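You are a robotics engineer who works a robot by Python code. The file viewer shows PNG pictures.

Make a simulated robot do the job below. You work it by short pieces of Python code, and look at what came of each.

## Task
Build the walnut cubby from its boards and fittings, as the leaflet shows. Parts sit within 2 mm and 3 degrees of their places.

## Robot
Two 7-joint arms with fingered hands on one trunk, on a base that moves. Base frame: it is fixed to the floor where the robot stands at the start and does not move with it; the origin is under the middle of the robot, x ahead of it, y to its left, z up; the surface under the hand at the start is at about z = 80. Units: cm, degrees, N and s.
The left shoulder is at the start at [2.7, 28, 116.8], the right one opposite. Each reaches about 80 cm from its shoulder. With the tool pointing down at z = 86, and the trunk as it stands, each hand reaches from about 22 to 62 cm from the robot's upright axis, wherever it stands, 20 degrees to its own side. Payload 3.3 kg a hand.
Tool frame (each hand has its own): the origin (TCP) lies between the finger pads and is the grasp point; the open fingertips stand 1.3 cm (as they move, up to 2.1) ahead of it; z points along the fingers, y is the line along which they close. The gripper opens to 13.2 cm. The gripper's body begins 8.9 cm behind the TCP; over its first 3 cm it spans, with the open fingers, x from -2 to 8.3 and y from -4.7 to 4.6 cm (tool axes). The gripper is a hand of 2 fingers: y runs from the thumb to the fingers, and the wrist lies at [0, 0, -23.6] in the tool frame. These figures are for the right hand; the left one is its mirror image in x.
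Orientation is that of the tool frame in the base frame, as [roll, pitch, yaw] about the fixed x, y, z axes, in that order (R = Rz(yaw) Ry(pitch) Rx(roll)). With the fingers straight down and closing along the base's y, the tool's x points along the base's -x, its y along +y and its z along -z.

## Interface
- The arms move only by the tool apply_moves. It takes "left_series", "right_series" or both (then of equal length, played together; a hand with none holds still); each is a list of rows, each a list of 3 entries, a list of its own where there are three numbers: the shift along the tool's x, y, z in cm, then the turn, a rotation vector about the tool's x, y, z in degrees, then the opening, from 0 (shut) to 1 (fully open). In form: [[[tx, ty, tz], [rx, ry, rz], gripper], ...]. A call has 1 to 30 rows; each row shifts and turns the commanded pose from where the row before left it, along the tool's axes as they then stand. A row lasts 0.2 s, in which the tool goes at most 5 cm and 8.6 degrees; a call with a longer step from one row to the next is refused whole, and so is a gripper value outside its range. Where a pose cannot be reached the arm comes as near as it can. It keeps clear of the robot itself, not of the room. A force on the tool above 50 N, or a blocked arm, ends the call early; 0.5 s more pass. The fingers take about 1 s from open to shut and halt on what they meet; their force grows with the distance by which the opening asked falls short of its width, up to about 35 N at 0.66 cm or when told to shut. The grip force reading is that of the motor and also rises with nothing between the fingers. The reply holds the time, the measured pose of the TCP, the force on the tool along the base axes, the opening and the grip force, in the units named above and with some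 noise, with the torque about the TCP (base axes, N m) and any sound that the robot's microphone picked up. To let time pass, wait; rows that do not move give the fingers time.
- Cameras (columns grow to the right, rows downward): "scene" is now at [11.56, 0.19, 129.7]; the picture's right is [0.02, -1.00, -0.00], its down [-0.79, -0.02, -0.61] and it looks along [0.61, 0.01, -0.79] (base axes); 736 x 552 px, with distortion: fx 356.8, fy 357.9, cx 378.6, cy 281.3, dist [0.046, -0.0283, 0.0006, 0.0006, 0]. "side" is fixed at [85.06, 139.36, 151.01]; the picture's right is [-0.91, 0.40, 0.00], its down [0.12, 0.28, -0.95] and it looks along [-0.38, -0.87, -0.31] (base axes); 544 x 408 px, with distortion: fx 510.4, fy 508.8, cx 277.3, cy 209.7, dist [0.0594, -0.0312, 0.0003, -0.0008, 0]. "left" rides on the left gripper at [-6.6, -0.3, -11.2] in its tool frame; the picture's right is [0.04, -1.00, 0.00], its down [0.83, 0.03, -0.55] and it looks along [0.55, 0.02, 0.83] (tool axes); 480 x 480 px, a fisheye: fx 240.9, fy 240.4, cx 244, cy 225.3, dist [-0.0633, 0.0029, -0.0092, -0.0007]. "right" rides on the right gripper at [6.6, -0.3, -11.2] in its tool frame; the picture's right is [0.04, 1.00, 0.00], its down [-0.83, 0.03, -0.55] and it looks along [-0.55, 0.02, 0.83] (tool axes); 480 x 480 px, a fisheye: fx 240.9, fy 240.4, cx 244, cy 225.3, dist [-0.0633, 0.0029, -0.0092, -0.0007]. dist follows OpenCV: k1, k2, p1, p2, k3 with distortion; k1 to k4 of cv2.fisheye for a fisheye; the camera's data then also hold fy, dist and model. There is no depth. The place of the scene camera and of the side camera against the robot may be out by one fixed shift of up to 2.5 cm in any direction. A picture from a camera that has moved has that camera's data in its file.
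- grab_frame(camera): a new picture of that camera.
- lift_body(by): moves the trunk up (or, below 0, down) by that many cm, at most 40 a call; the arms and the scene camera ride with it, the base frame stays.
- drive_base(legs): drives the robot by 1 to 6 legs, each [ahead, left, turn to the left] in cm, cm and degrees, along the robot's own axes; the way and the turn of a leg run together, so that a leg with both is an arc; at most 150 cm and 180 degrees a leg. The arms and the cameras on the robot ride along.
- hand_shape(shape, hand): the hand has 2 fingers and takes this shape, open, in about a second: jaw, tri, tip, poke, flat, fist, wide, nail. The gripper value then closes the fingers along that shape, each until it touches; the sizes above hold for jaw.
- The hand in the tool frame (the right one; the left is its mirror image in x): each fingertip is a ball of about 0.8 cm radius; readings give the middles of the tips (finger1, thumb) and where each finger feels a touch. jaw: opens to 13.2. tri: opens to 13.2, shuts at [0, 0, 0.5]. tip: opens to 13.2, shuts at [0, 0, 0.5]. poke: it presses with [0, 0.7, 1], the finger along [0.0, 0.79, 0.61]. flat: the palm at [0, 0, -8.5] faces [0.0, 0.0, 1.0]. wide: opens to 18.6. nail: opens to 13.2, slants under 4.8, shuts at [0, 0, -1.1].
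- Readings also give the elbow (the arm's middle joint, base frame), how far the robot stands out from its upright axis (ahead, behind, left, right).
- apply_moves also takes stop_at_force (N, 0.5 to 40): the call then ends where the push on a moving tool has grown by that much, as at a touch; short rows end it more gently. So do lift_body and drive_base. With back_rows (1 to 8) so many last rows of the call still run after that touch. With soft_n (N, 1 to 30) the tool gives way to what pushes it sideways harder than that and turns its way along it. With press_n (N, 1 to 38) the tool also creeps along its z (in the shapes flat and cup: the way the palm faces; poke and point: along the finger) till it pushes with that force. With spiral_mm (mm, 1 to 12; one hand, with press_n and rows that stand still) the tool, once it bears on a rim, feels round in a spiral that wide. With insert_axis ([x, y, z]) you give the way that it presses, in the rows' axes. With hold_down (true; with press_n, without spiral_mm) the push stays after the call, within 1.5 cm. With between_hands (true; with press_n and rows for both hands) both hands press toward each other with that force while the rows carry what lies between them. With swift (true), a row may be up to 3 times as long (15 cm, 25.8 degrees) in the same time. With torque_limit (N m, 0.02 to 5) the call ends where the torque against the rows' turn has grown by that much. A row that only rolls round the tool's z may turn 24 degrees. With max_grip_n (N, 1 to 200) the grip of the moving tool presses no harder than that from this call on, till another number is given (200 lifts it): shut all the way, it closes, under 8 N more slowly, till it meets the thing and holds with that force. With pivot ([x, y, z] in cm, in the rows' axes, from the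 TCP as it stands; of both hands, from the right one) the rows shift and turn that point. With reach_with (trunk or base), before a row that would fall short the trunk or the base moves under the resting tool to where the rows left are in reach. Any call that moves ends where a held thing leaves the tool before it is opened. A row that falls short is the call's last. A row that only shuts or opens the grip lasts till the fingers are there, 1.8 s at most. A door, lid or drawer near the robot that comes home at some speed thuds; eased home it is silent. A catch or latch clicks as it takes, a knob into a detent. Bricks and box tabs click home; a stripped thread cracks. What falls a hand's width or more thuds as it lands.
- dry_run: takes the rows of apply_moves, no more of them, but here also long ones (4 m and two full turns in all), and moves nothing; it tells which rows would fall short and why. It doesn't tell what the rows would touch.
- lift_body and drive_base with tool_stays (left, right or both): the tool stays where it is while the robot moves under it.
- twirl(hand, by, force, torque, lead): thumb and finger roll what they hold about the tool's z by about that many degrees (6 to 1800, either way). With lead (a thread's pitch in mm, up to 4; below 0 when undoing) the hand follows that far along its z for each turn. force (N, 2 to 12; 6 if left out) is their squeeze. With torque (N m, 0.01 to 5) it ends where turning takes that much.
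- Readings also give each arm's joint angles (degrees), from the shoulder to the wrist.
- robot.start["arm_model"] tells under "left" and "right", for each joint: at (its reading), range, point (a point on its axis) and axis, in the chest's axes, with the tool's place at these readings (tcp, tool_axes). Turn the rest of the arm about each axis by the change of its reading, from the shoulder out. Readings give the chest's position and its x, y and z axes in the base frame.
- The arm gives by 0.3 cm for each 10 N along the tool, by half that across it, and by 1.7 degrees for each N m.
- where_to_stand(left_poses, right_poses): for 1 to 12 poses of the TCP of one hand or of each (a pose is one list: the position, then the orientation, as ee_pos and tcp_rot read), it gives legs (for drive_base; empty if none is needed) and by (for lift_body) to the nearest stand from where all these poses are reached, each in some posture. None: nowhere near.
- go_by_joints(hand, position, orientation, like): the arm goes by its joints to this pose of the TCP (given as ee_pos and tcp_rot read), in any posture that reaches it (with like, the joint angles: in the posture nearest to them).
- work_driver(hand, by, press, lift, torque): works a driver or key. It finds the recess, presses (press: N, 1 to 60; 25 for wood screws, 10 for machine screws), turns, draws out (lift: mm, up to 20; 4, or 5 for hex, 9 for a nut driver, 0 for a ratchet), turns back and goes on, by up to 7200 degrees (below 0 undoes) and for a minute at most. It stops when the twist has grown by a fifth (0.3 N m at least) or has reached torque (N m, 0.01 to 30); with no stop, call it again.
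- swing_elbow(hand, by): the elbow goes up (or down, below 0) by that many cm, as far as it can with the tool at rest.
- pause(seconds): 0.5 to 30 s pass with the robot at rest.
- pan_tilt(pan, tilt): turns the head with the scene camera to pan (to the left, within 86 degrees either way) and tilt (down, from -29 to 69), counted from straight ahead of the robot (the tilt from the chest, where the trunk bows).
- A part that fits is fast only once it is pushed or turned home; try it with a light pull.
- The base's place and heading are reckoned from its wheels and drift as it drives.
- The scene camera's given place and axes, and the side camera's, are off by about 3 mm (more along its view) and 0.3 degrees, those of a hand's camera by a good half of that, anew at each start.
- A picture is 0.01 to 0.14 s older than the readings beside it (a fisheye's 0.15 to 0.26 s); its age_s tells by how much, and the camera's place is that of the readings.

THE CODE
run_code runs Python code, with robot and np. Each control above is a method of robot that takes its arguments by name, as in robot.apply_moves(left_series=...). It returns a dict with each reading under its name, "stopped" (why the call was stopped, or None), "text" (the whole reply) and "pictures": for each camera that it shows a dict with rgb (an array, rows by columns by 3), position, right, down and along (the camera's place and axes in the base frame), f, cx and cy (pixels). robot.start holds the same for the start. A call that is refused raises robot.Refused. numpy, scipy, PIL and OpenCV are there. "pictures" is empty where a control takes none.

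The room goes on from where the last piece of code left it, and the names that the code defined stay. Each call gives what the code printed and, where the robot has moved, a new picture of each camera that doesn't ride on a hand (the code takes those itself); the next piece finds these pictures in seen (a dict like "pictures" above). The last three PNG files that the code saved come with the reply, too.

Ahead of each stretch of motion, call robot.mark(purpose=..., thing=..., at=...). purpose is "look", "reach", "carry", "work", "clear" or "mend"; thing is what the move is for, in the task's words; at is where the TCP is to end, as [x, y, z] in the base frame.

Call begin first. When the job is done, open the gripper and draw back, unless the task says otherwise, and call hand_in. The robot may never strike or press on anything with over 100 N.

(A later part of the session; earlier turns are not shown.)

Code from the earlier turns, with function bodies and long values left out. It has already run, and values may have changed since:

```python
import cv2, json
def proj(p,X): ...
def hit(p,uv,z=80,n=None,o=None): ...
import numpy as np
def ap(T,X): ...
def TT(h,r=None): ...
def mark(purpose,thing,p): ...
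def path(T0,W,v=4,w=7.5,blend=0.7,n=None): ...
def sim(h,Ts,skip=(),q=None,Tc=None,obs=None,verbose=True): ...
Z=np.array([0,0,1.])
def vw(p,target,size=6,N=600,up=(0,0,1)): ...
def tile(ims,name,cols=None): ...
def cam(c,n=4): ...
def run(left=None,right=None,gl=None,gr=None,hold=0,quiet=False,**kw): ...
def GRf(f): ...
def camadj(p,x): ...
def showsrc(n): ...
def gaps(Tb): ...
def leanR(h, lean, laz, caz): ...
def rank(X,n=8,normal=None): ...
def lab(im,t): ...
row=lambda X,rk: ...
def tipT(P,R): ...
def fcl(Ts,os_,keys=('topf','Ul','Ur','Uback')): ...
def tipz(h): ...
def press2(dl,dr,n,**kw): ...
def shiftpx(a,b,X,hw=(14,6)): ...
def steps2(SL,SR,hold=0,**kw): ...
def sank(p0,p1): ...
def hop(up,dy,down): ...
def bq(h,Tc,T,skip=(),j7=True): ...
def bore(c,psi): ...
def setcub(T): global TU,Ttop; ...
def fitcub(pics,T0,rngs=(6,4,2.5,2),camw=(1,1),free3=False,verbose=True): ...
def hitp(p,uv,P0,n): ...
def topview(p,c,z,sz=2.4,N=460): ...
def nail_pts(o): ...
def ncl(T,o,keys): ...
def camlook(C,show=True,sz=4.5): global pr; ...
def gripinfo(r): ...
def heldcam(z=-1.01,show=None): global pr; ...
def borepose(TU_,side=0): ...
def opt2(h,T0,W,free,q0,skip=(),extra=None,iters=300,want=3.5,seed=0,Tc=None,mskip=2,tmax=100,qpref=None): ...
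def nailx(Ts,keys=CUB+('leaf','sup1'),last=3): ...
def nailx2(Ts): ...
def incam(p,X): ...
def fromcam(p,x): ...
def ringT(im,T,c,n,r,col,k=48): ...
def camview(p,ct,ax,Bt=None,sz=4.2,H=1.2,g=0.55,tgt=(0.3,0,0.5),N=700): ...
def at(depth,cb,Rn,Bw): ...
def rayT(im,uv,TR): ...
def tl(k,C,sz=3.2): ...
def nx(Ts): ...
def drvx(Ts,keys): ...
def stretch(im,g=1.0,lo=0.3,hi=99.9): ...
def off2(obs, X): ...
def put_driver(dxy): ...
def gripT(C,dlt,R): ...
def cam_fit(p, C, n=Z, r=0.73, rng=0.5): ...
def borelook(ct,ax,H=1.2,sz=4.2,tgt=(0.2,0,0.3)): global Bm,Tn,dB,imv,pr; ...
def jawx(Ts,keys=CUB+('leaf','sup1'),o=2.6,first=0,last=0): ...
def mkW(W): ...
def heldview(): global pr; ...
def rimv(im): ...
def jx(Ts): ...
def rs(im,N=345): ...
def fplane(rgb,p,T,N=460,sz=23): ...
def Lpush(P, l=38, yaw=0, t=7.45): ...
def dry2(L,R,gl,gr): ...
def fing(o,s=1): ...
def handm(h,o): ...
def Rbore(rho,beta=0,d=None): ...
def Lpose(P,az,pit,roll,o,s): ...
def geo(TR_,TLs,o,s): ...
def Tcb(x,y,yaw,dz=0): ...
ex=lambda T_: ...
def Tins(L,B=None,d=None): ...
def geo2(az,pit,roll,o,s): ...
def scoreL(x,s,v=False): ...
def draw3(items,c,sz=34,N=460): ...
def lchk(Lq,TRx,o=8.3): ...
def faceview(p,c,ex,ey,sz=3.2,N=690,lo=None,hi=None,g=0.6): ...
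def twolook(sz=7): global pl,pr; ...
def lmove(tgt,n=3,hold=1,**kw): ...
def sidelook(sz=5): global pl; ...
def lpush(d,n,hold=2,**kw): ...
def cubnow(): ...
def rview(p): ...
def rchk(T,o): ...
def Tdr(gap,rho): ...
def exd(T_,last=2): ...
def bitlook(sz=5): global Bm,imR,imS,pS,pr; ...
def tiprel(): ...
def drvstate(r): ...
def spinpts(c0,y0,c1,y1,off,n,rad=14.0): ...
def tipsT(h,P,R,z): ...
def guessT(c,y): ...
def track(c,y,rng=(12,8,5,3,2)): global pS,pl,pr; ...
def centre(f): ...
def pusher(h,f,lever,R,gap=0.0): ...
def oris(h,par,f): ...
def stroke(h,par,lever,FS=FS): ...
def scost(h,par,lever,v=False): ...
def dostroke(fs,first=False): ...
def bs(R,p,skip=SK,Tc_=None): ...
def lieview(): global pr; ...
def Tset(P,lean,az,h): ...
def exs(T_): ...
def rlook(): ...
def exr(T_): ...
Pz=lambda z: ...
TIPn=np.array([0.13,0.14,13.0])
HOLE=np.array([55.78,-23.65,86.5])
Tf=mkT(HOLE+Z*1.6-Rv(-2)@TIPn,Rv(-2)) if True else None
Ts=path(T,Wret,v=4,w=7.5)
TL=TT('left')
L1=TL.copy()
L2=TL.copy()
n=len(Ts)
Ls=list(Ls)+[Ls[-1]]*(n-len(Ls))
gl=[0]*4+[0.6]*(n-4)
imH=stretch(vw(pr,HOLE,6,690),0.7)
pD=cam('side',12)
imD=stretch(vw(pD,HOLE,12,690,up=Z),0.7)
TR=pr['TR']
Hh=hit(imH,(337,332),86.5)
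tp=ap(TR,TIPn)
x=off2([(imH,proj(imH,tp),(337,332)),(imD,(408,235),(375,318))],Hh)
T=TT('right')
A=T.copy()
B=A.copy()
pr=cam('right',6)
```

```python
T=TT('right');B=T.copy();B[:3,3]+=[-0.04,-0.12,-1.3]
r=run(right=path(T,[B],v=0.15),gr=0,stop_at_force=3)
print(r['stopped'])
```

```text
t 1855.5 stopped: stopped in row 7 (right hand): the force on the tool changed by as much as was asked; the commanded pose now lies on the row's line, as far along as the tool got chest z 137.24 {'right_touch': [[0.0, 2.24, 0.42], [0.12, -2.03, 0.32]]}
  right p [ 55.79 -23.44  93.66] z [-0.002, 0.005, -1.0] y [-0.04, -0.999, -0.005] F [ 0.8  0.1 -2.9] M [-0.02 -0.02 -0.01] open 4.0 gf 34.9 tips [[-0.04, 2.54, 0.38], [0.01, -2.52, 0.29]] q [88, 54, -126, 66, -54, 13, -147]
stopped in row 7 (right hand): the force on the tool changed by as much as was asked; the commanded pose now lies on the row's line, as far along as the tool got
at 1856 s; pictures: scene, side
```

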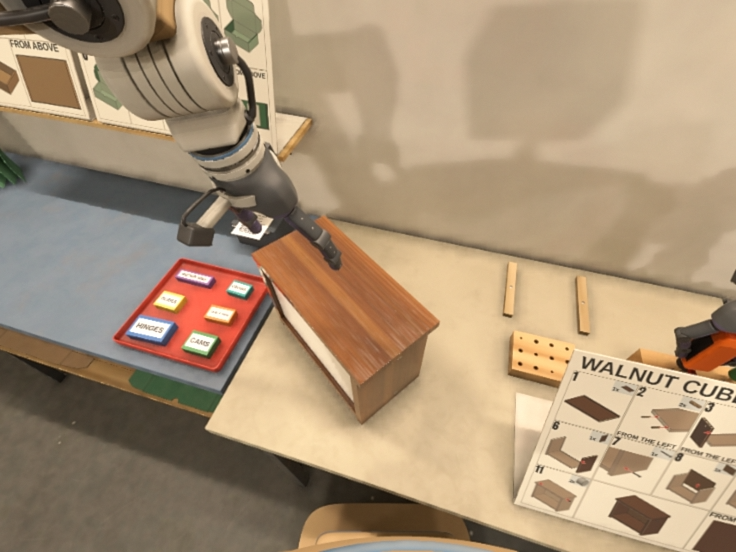

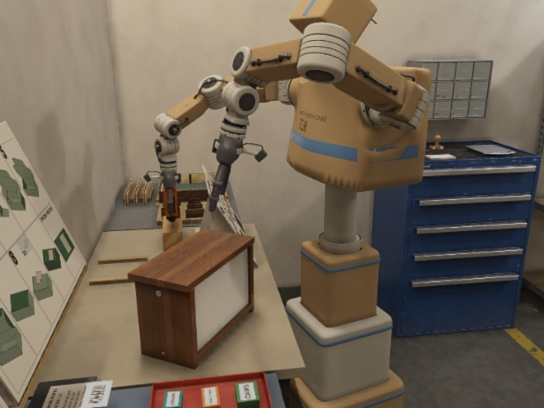

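```python
T=TT('right');B=T.copy();B[2,3]+=13;C=T.copy();C[2,3]+=18
Ps=[T]*4+list(path(T,[B],v=1.5))+list(path(B,[C],v=2.5))
sim('right',Ps,skip=('drv',))
gr=[0.43]*(len(Ps)-2)+[0.6]*2
mark('clear','electric driver',C[:3,3])
r=run(right=Ps,gr=gr)
pr=cam('right',6);tile([stretch(vw(pr,HOLE+Z*8,40,690),0.7),stretch(vw(cam('side',8),HOLE+Z*10,40,690,up=Z),0.7)],'a.png')
```

```text
sim right n 19 err 0.0@0 clear 0.9 green@3 margin 1 j5@18 qend [ 117.   58. -125.   75.  -83.   17. -150.]
t 1860.4 stopped: None chest z 137.44 {}
  right p [ 55.67 -23.55 111.7 ] z [-0.002, 0.005, -1.0] y [-0.04, -0.999, -0.005] F [ 0.1  0.5 -0.9] M [ 0.02  0.04 -0.01] open 7.86 gf 0.1 tips [[0.02, 4.75, 0.53], [0.01, -4.8, 0.46]] q [119, 58, -128, 76, -81, 18, -149]
at 1860 s; pictures: scene, side, a.png
```

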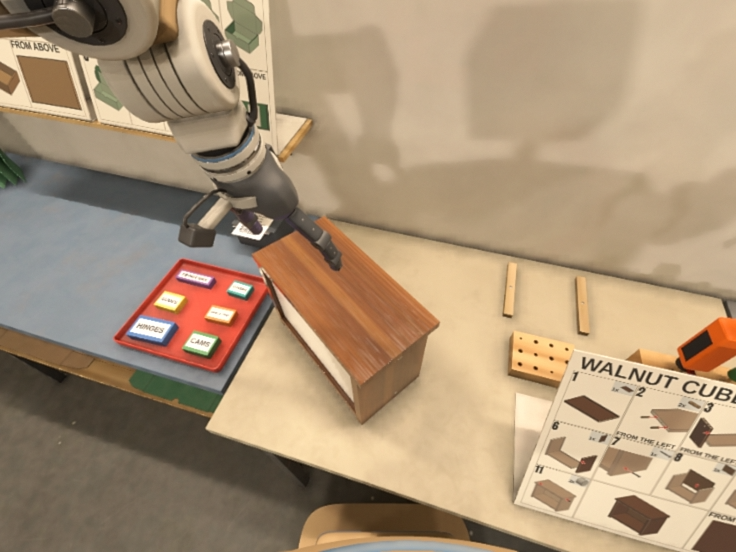

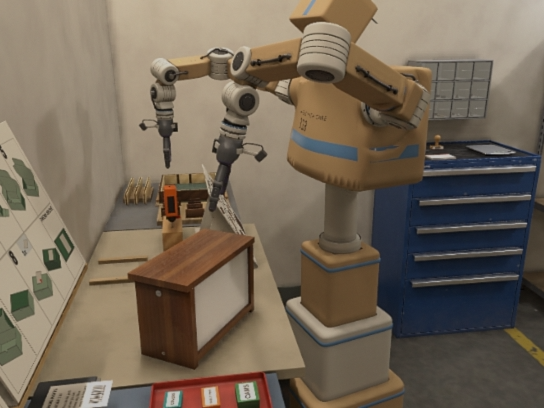

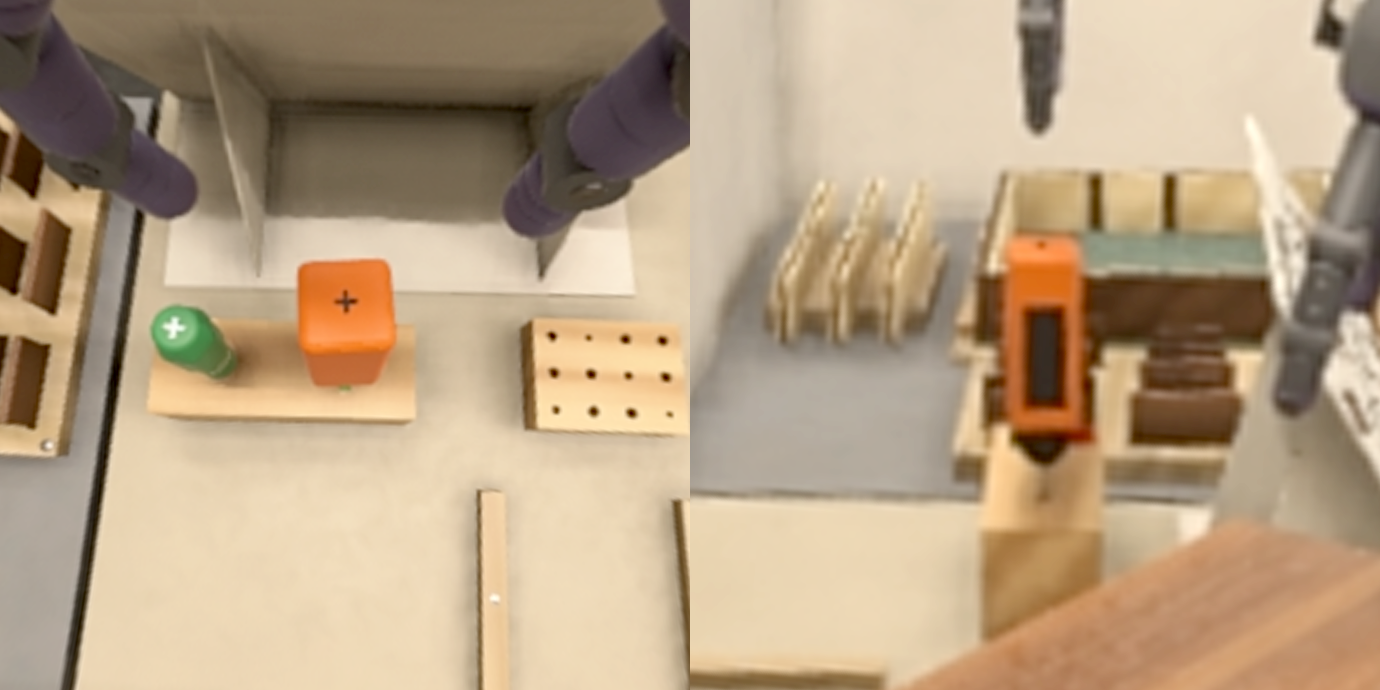

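```python
Cc=np.array([49,37.5,91])
pS=cam('scene',12);pD=cam('side',12);pl=cam('left',12);pr=cam('right',12)
tile([stretch(vw(pS,Cc,45,690,up=Z),0.7),stretch(vw(pD,Cc,42,690,up=Z),0.7)],'a.png')
tile([stretch(vw(pl,Cc,55,690),0.7),stretch(vw(pr,Cc,45,690,up=Z),0.7)],'b.png')
from PIL import Image
Image.fromarray(cv2.resize(pS['rgb'][340:552,500:736].astype(np.uint8),None,fx=5,fy=5,interpolation=cv2.INTER_CUBIC)).save('c.png')
import glob,os;print(sorted(glob.glob('*.png')),os.getcwd())
```

```text
['a.png', 'b.png', 'c.png', 'l.png', 'r.png', 's.png'] /workdir/runs/start0
at 1860 s; pictures: a.png, b.png, c.png
```

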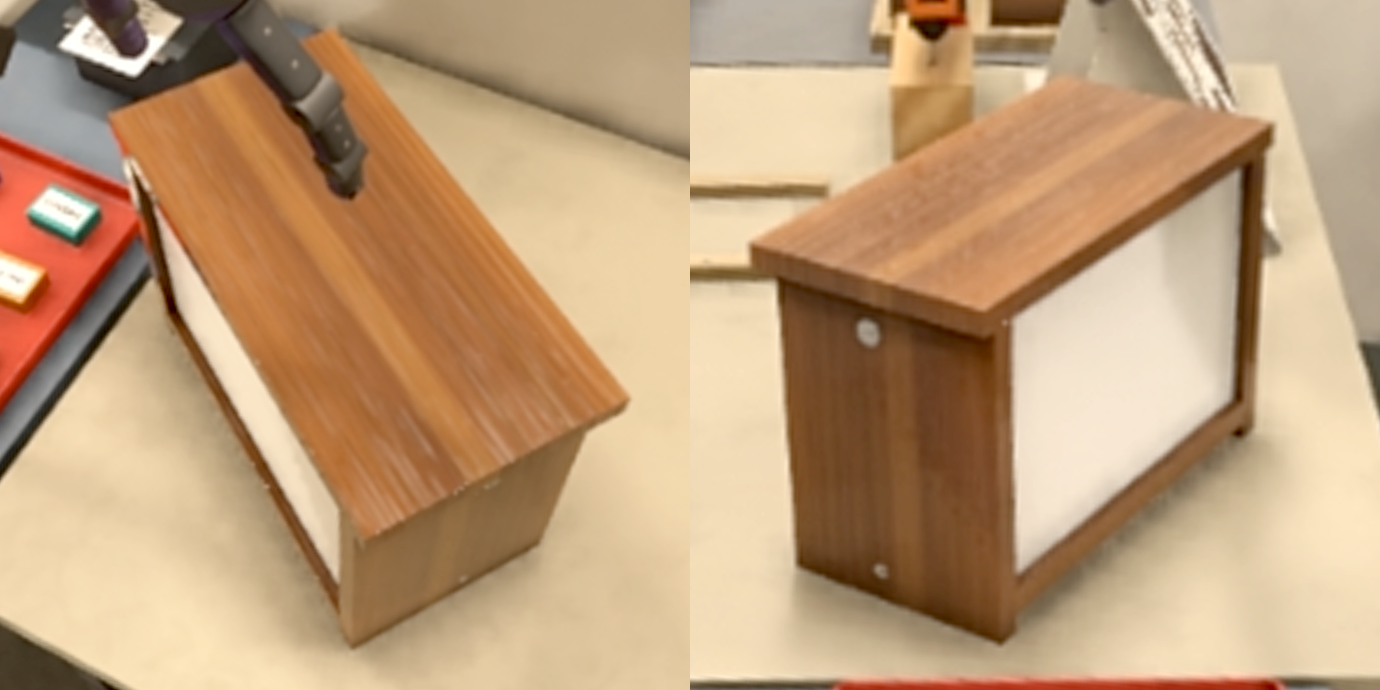

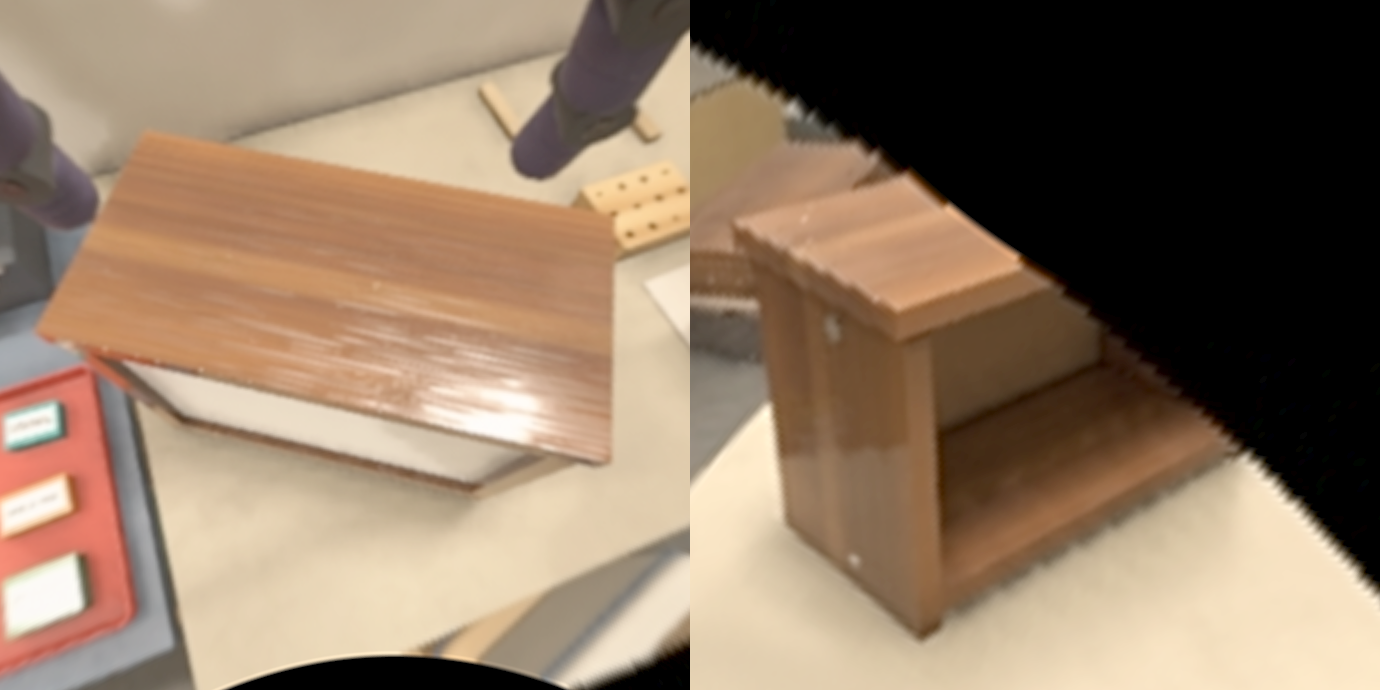

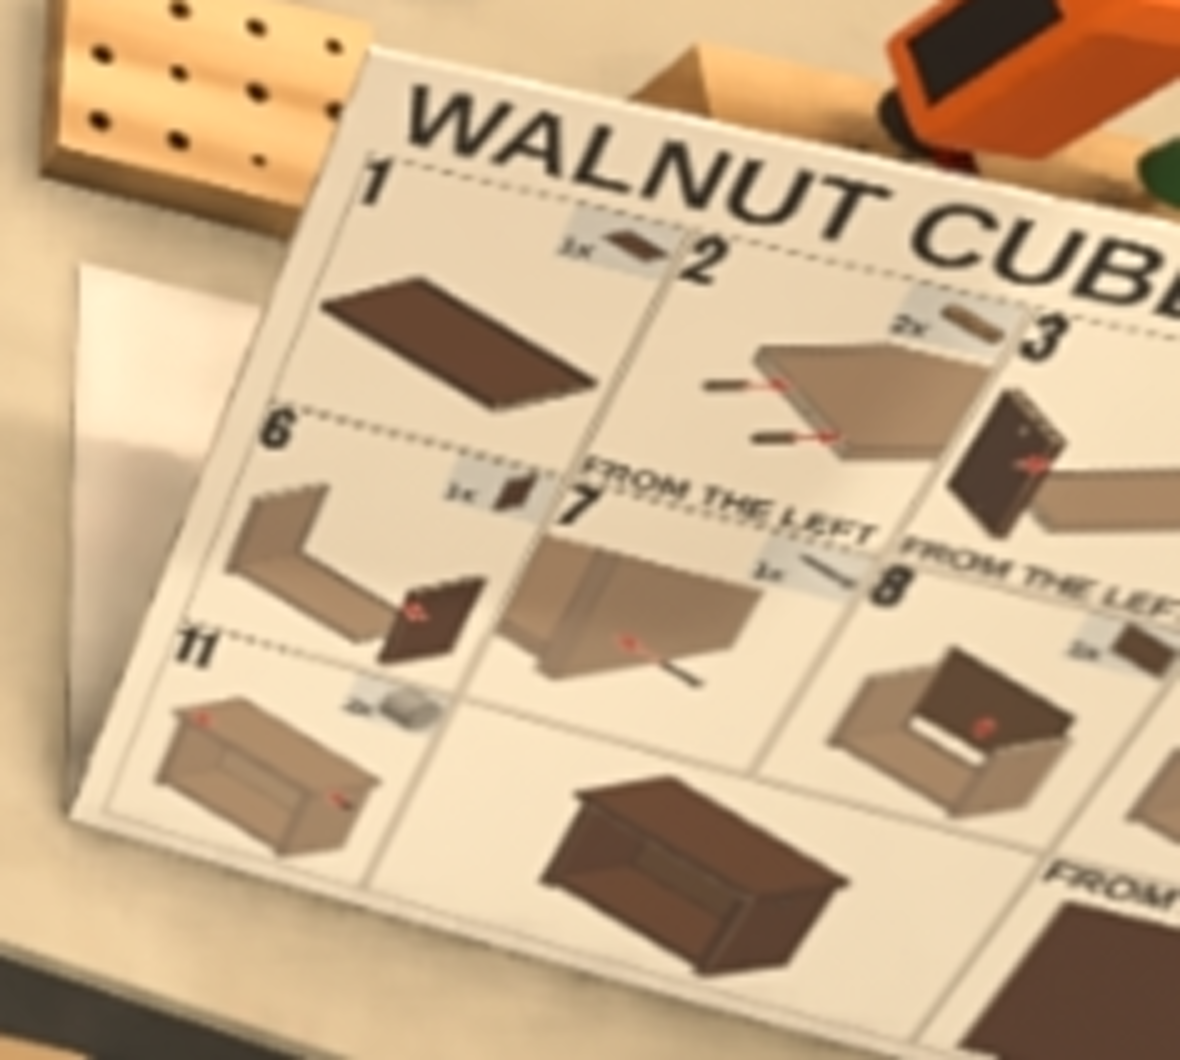

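Request:
hand_in()

```text
Handed in.
```

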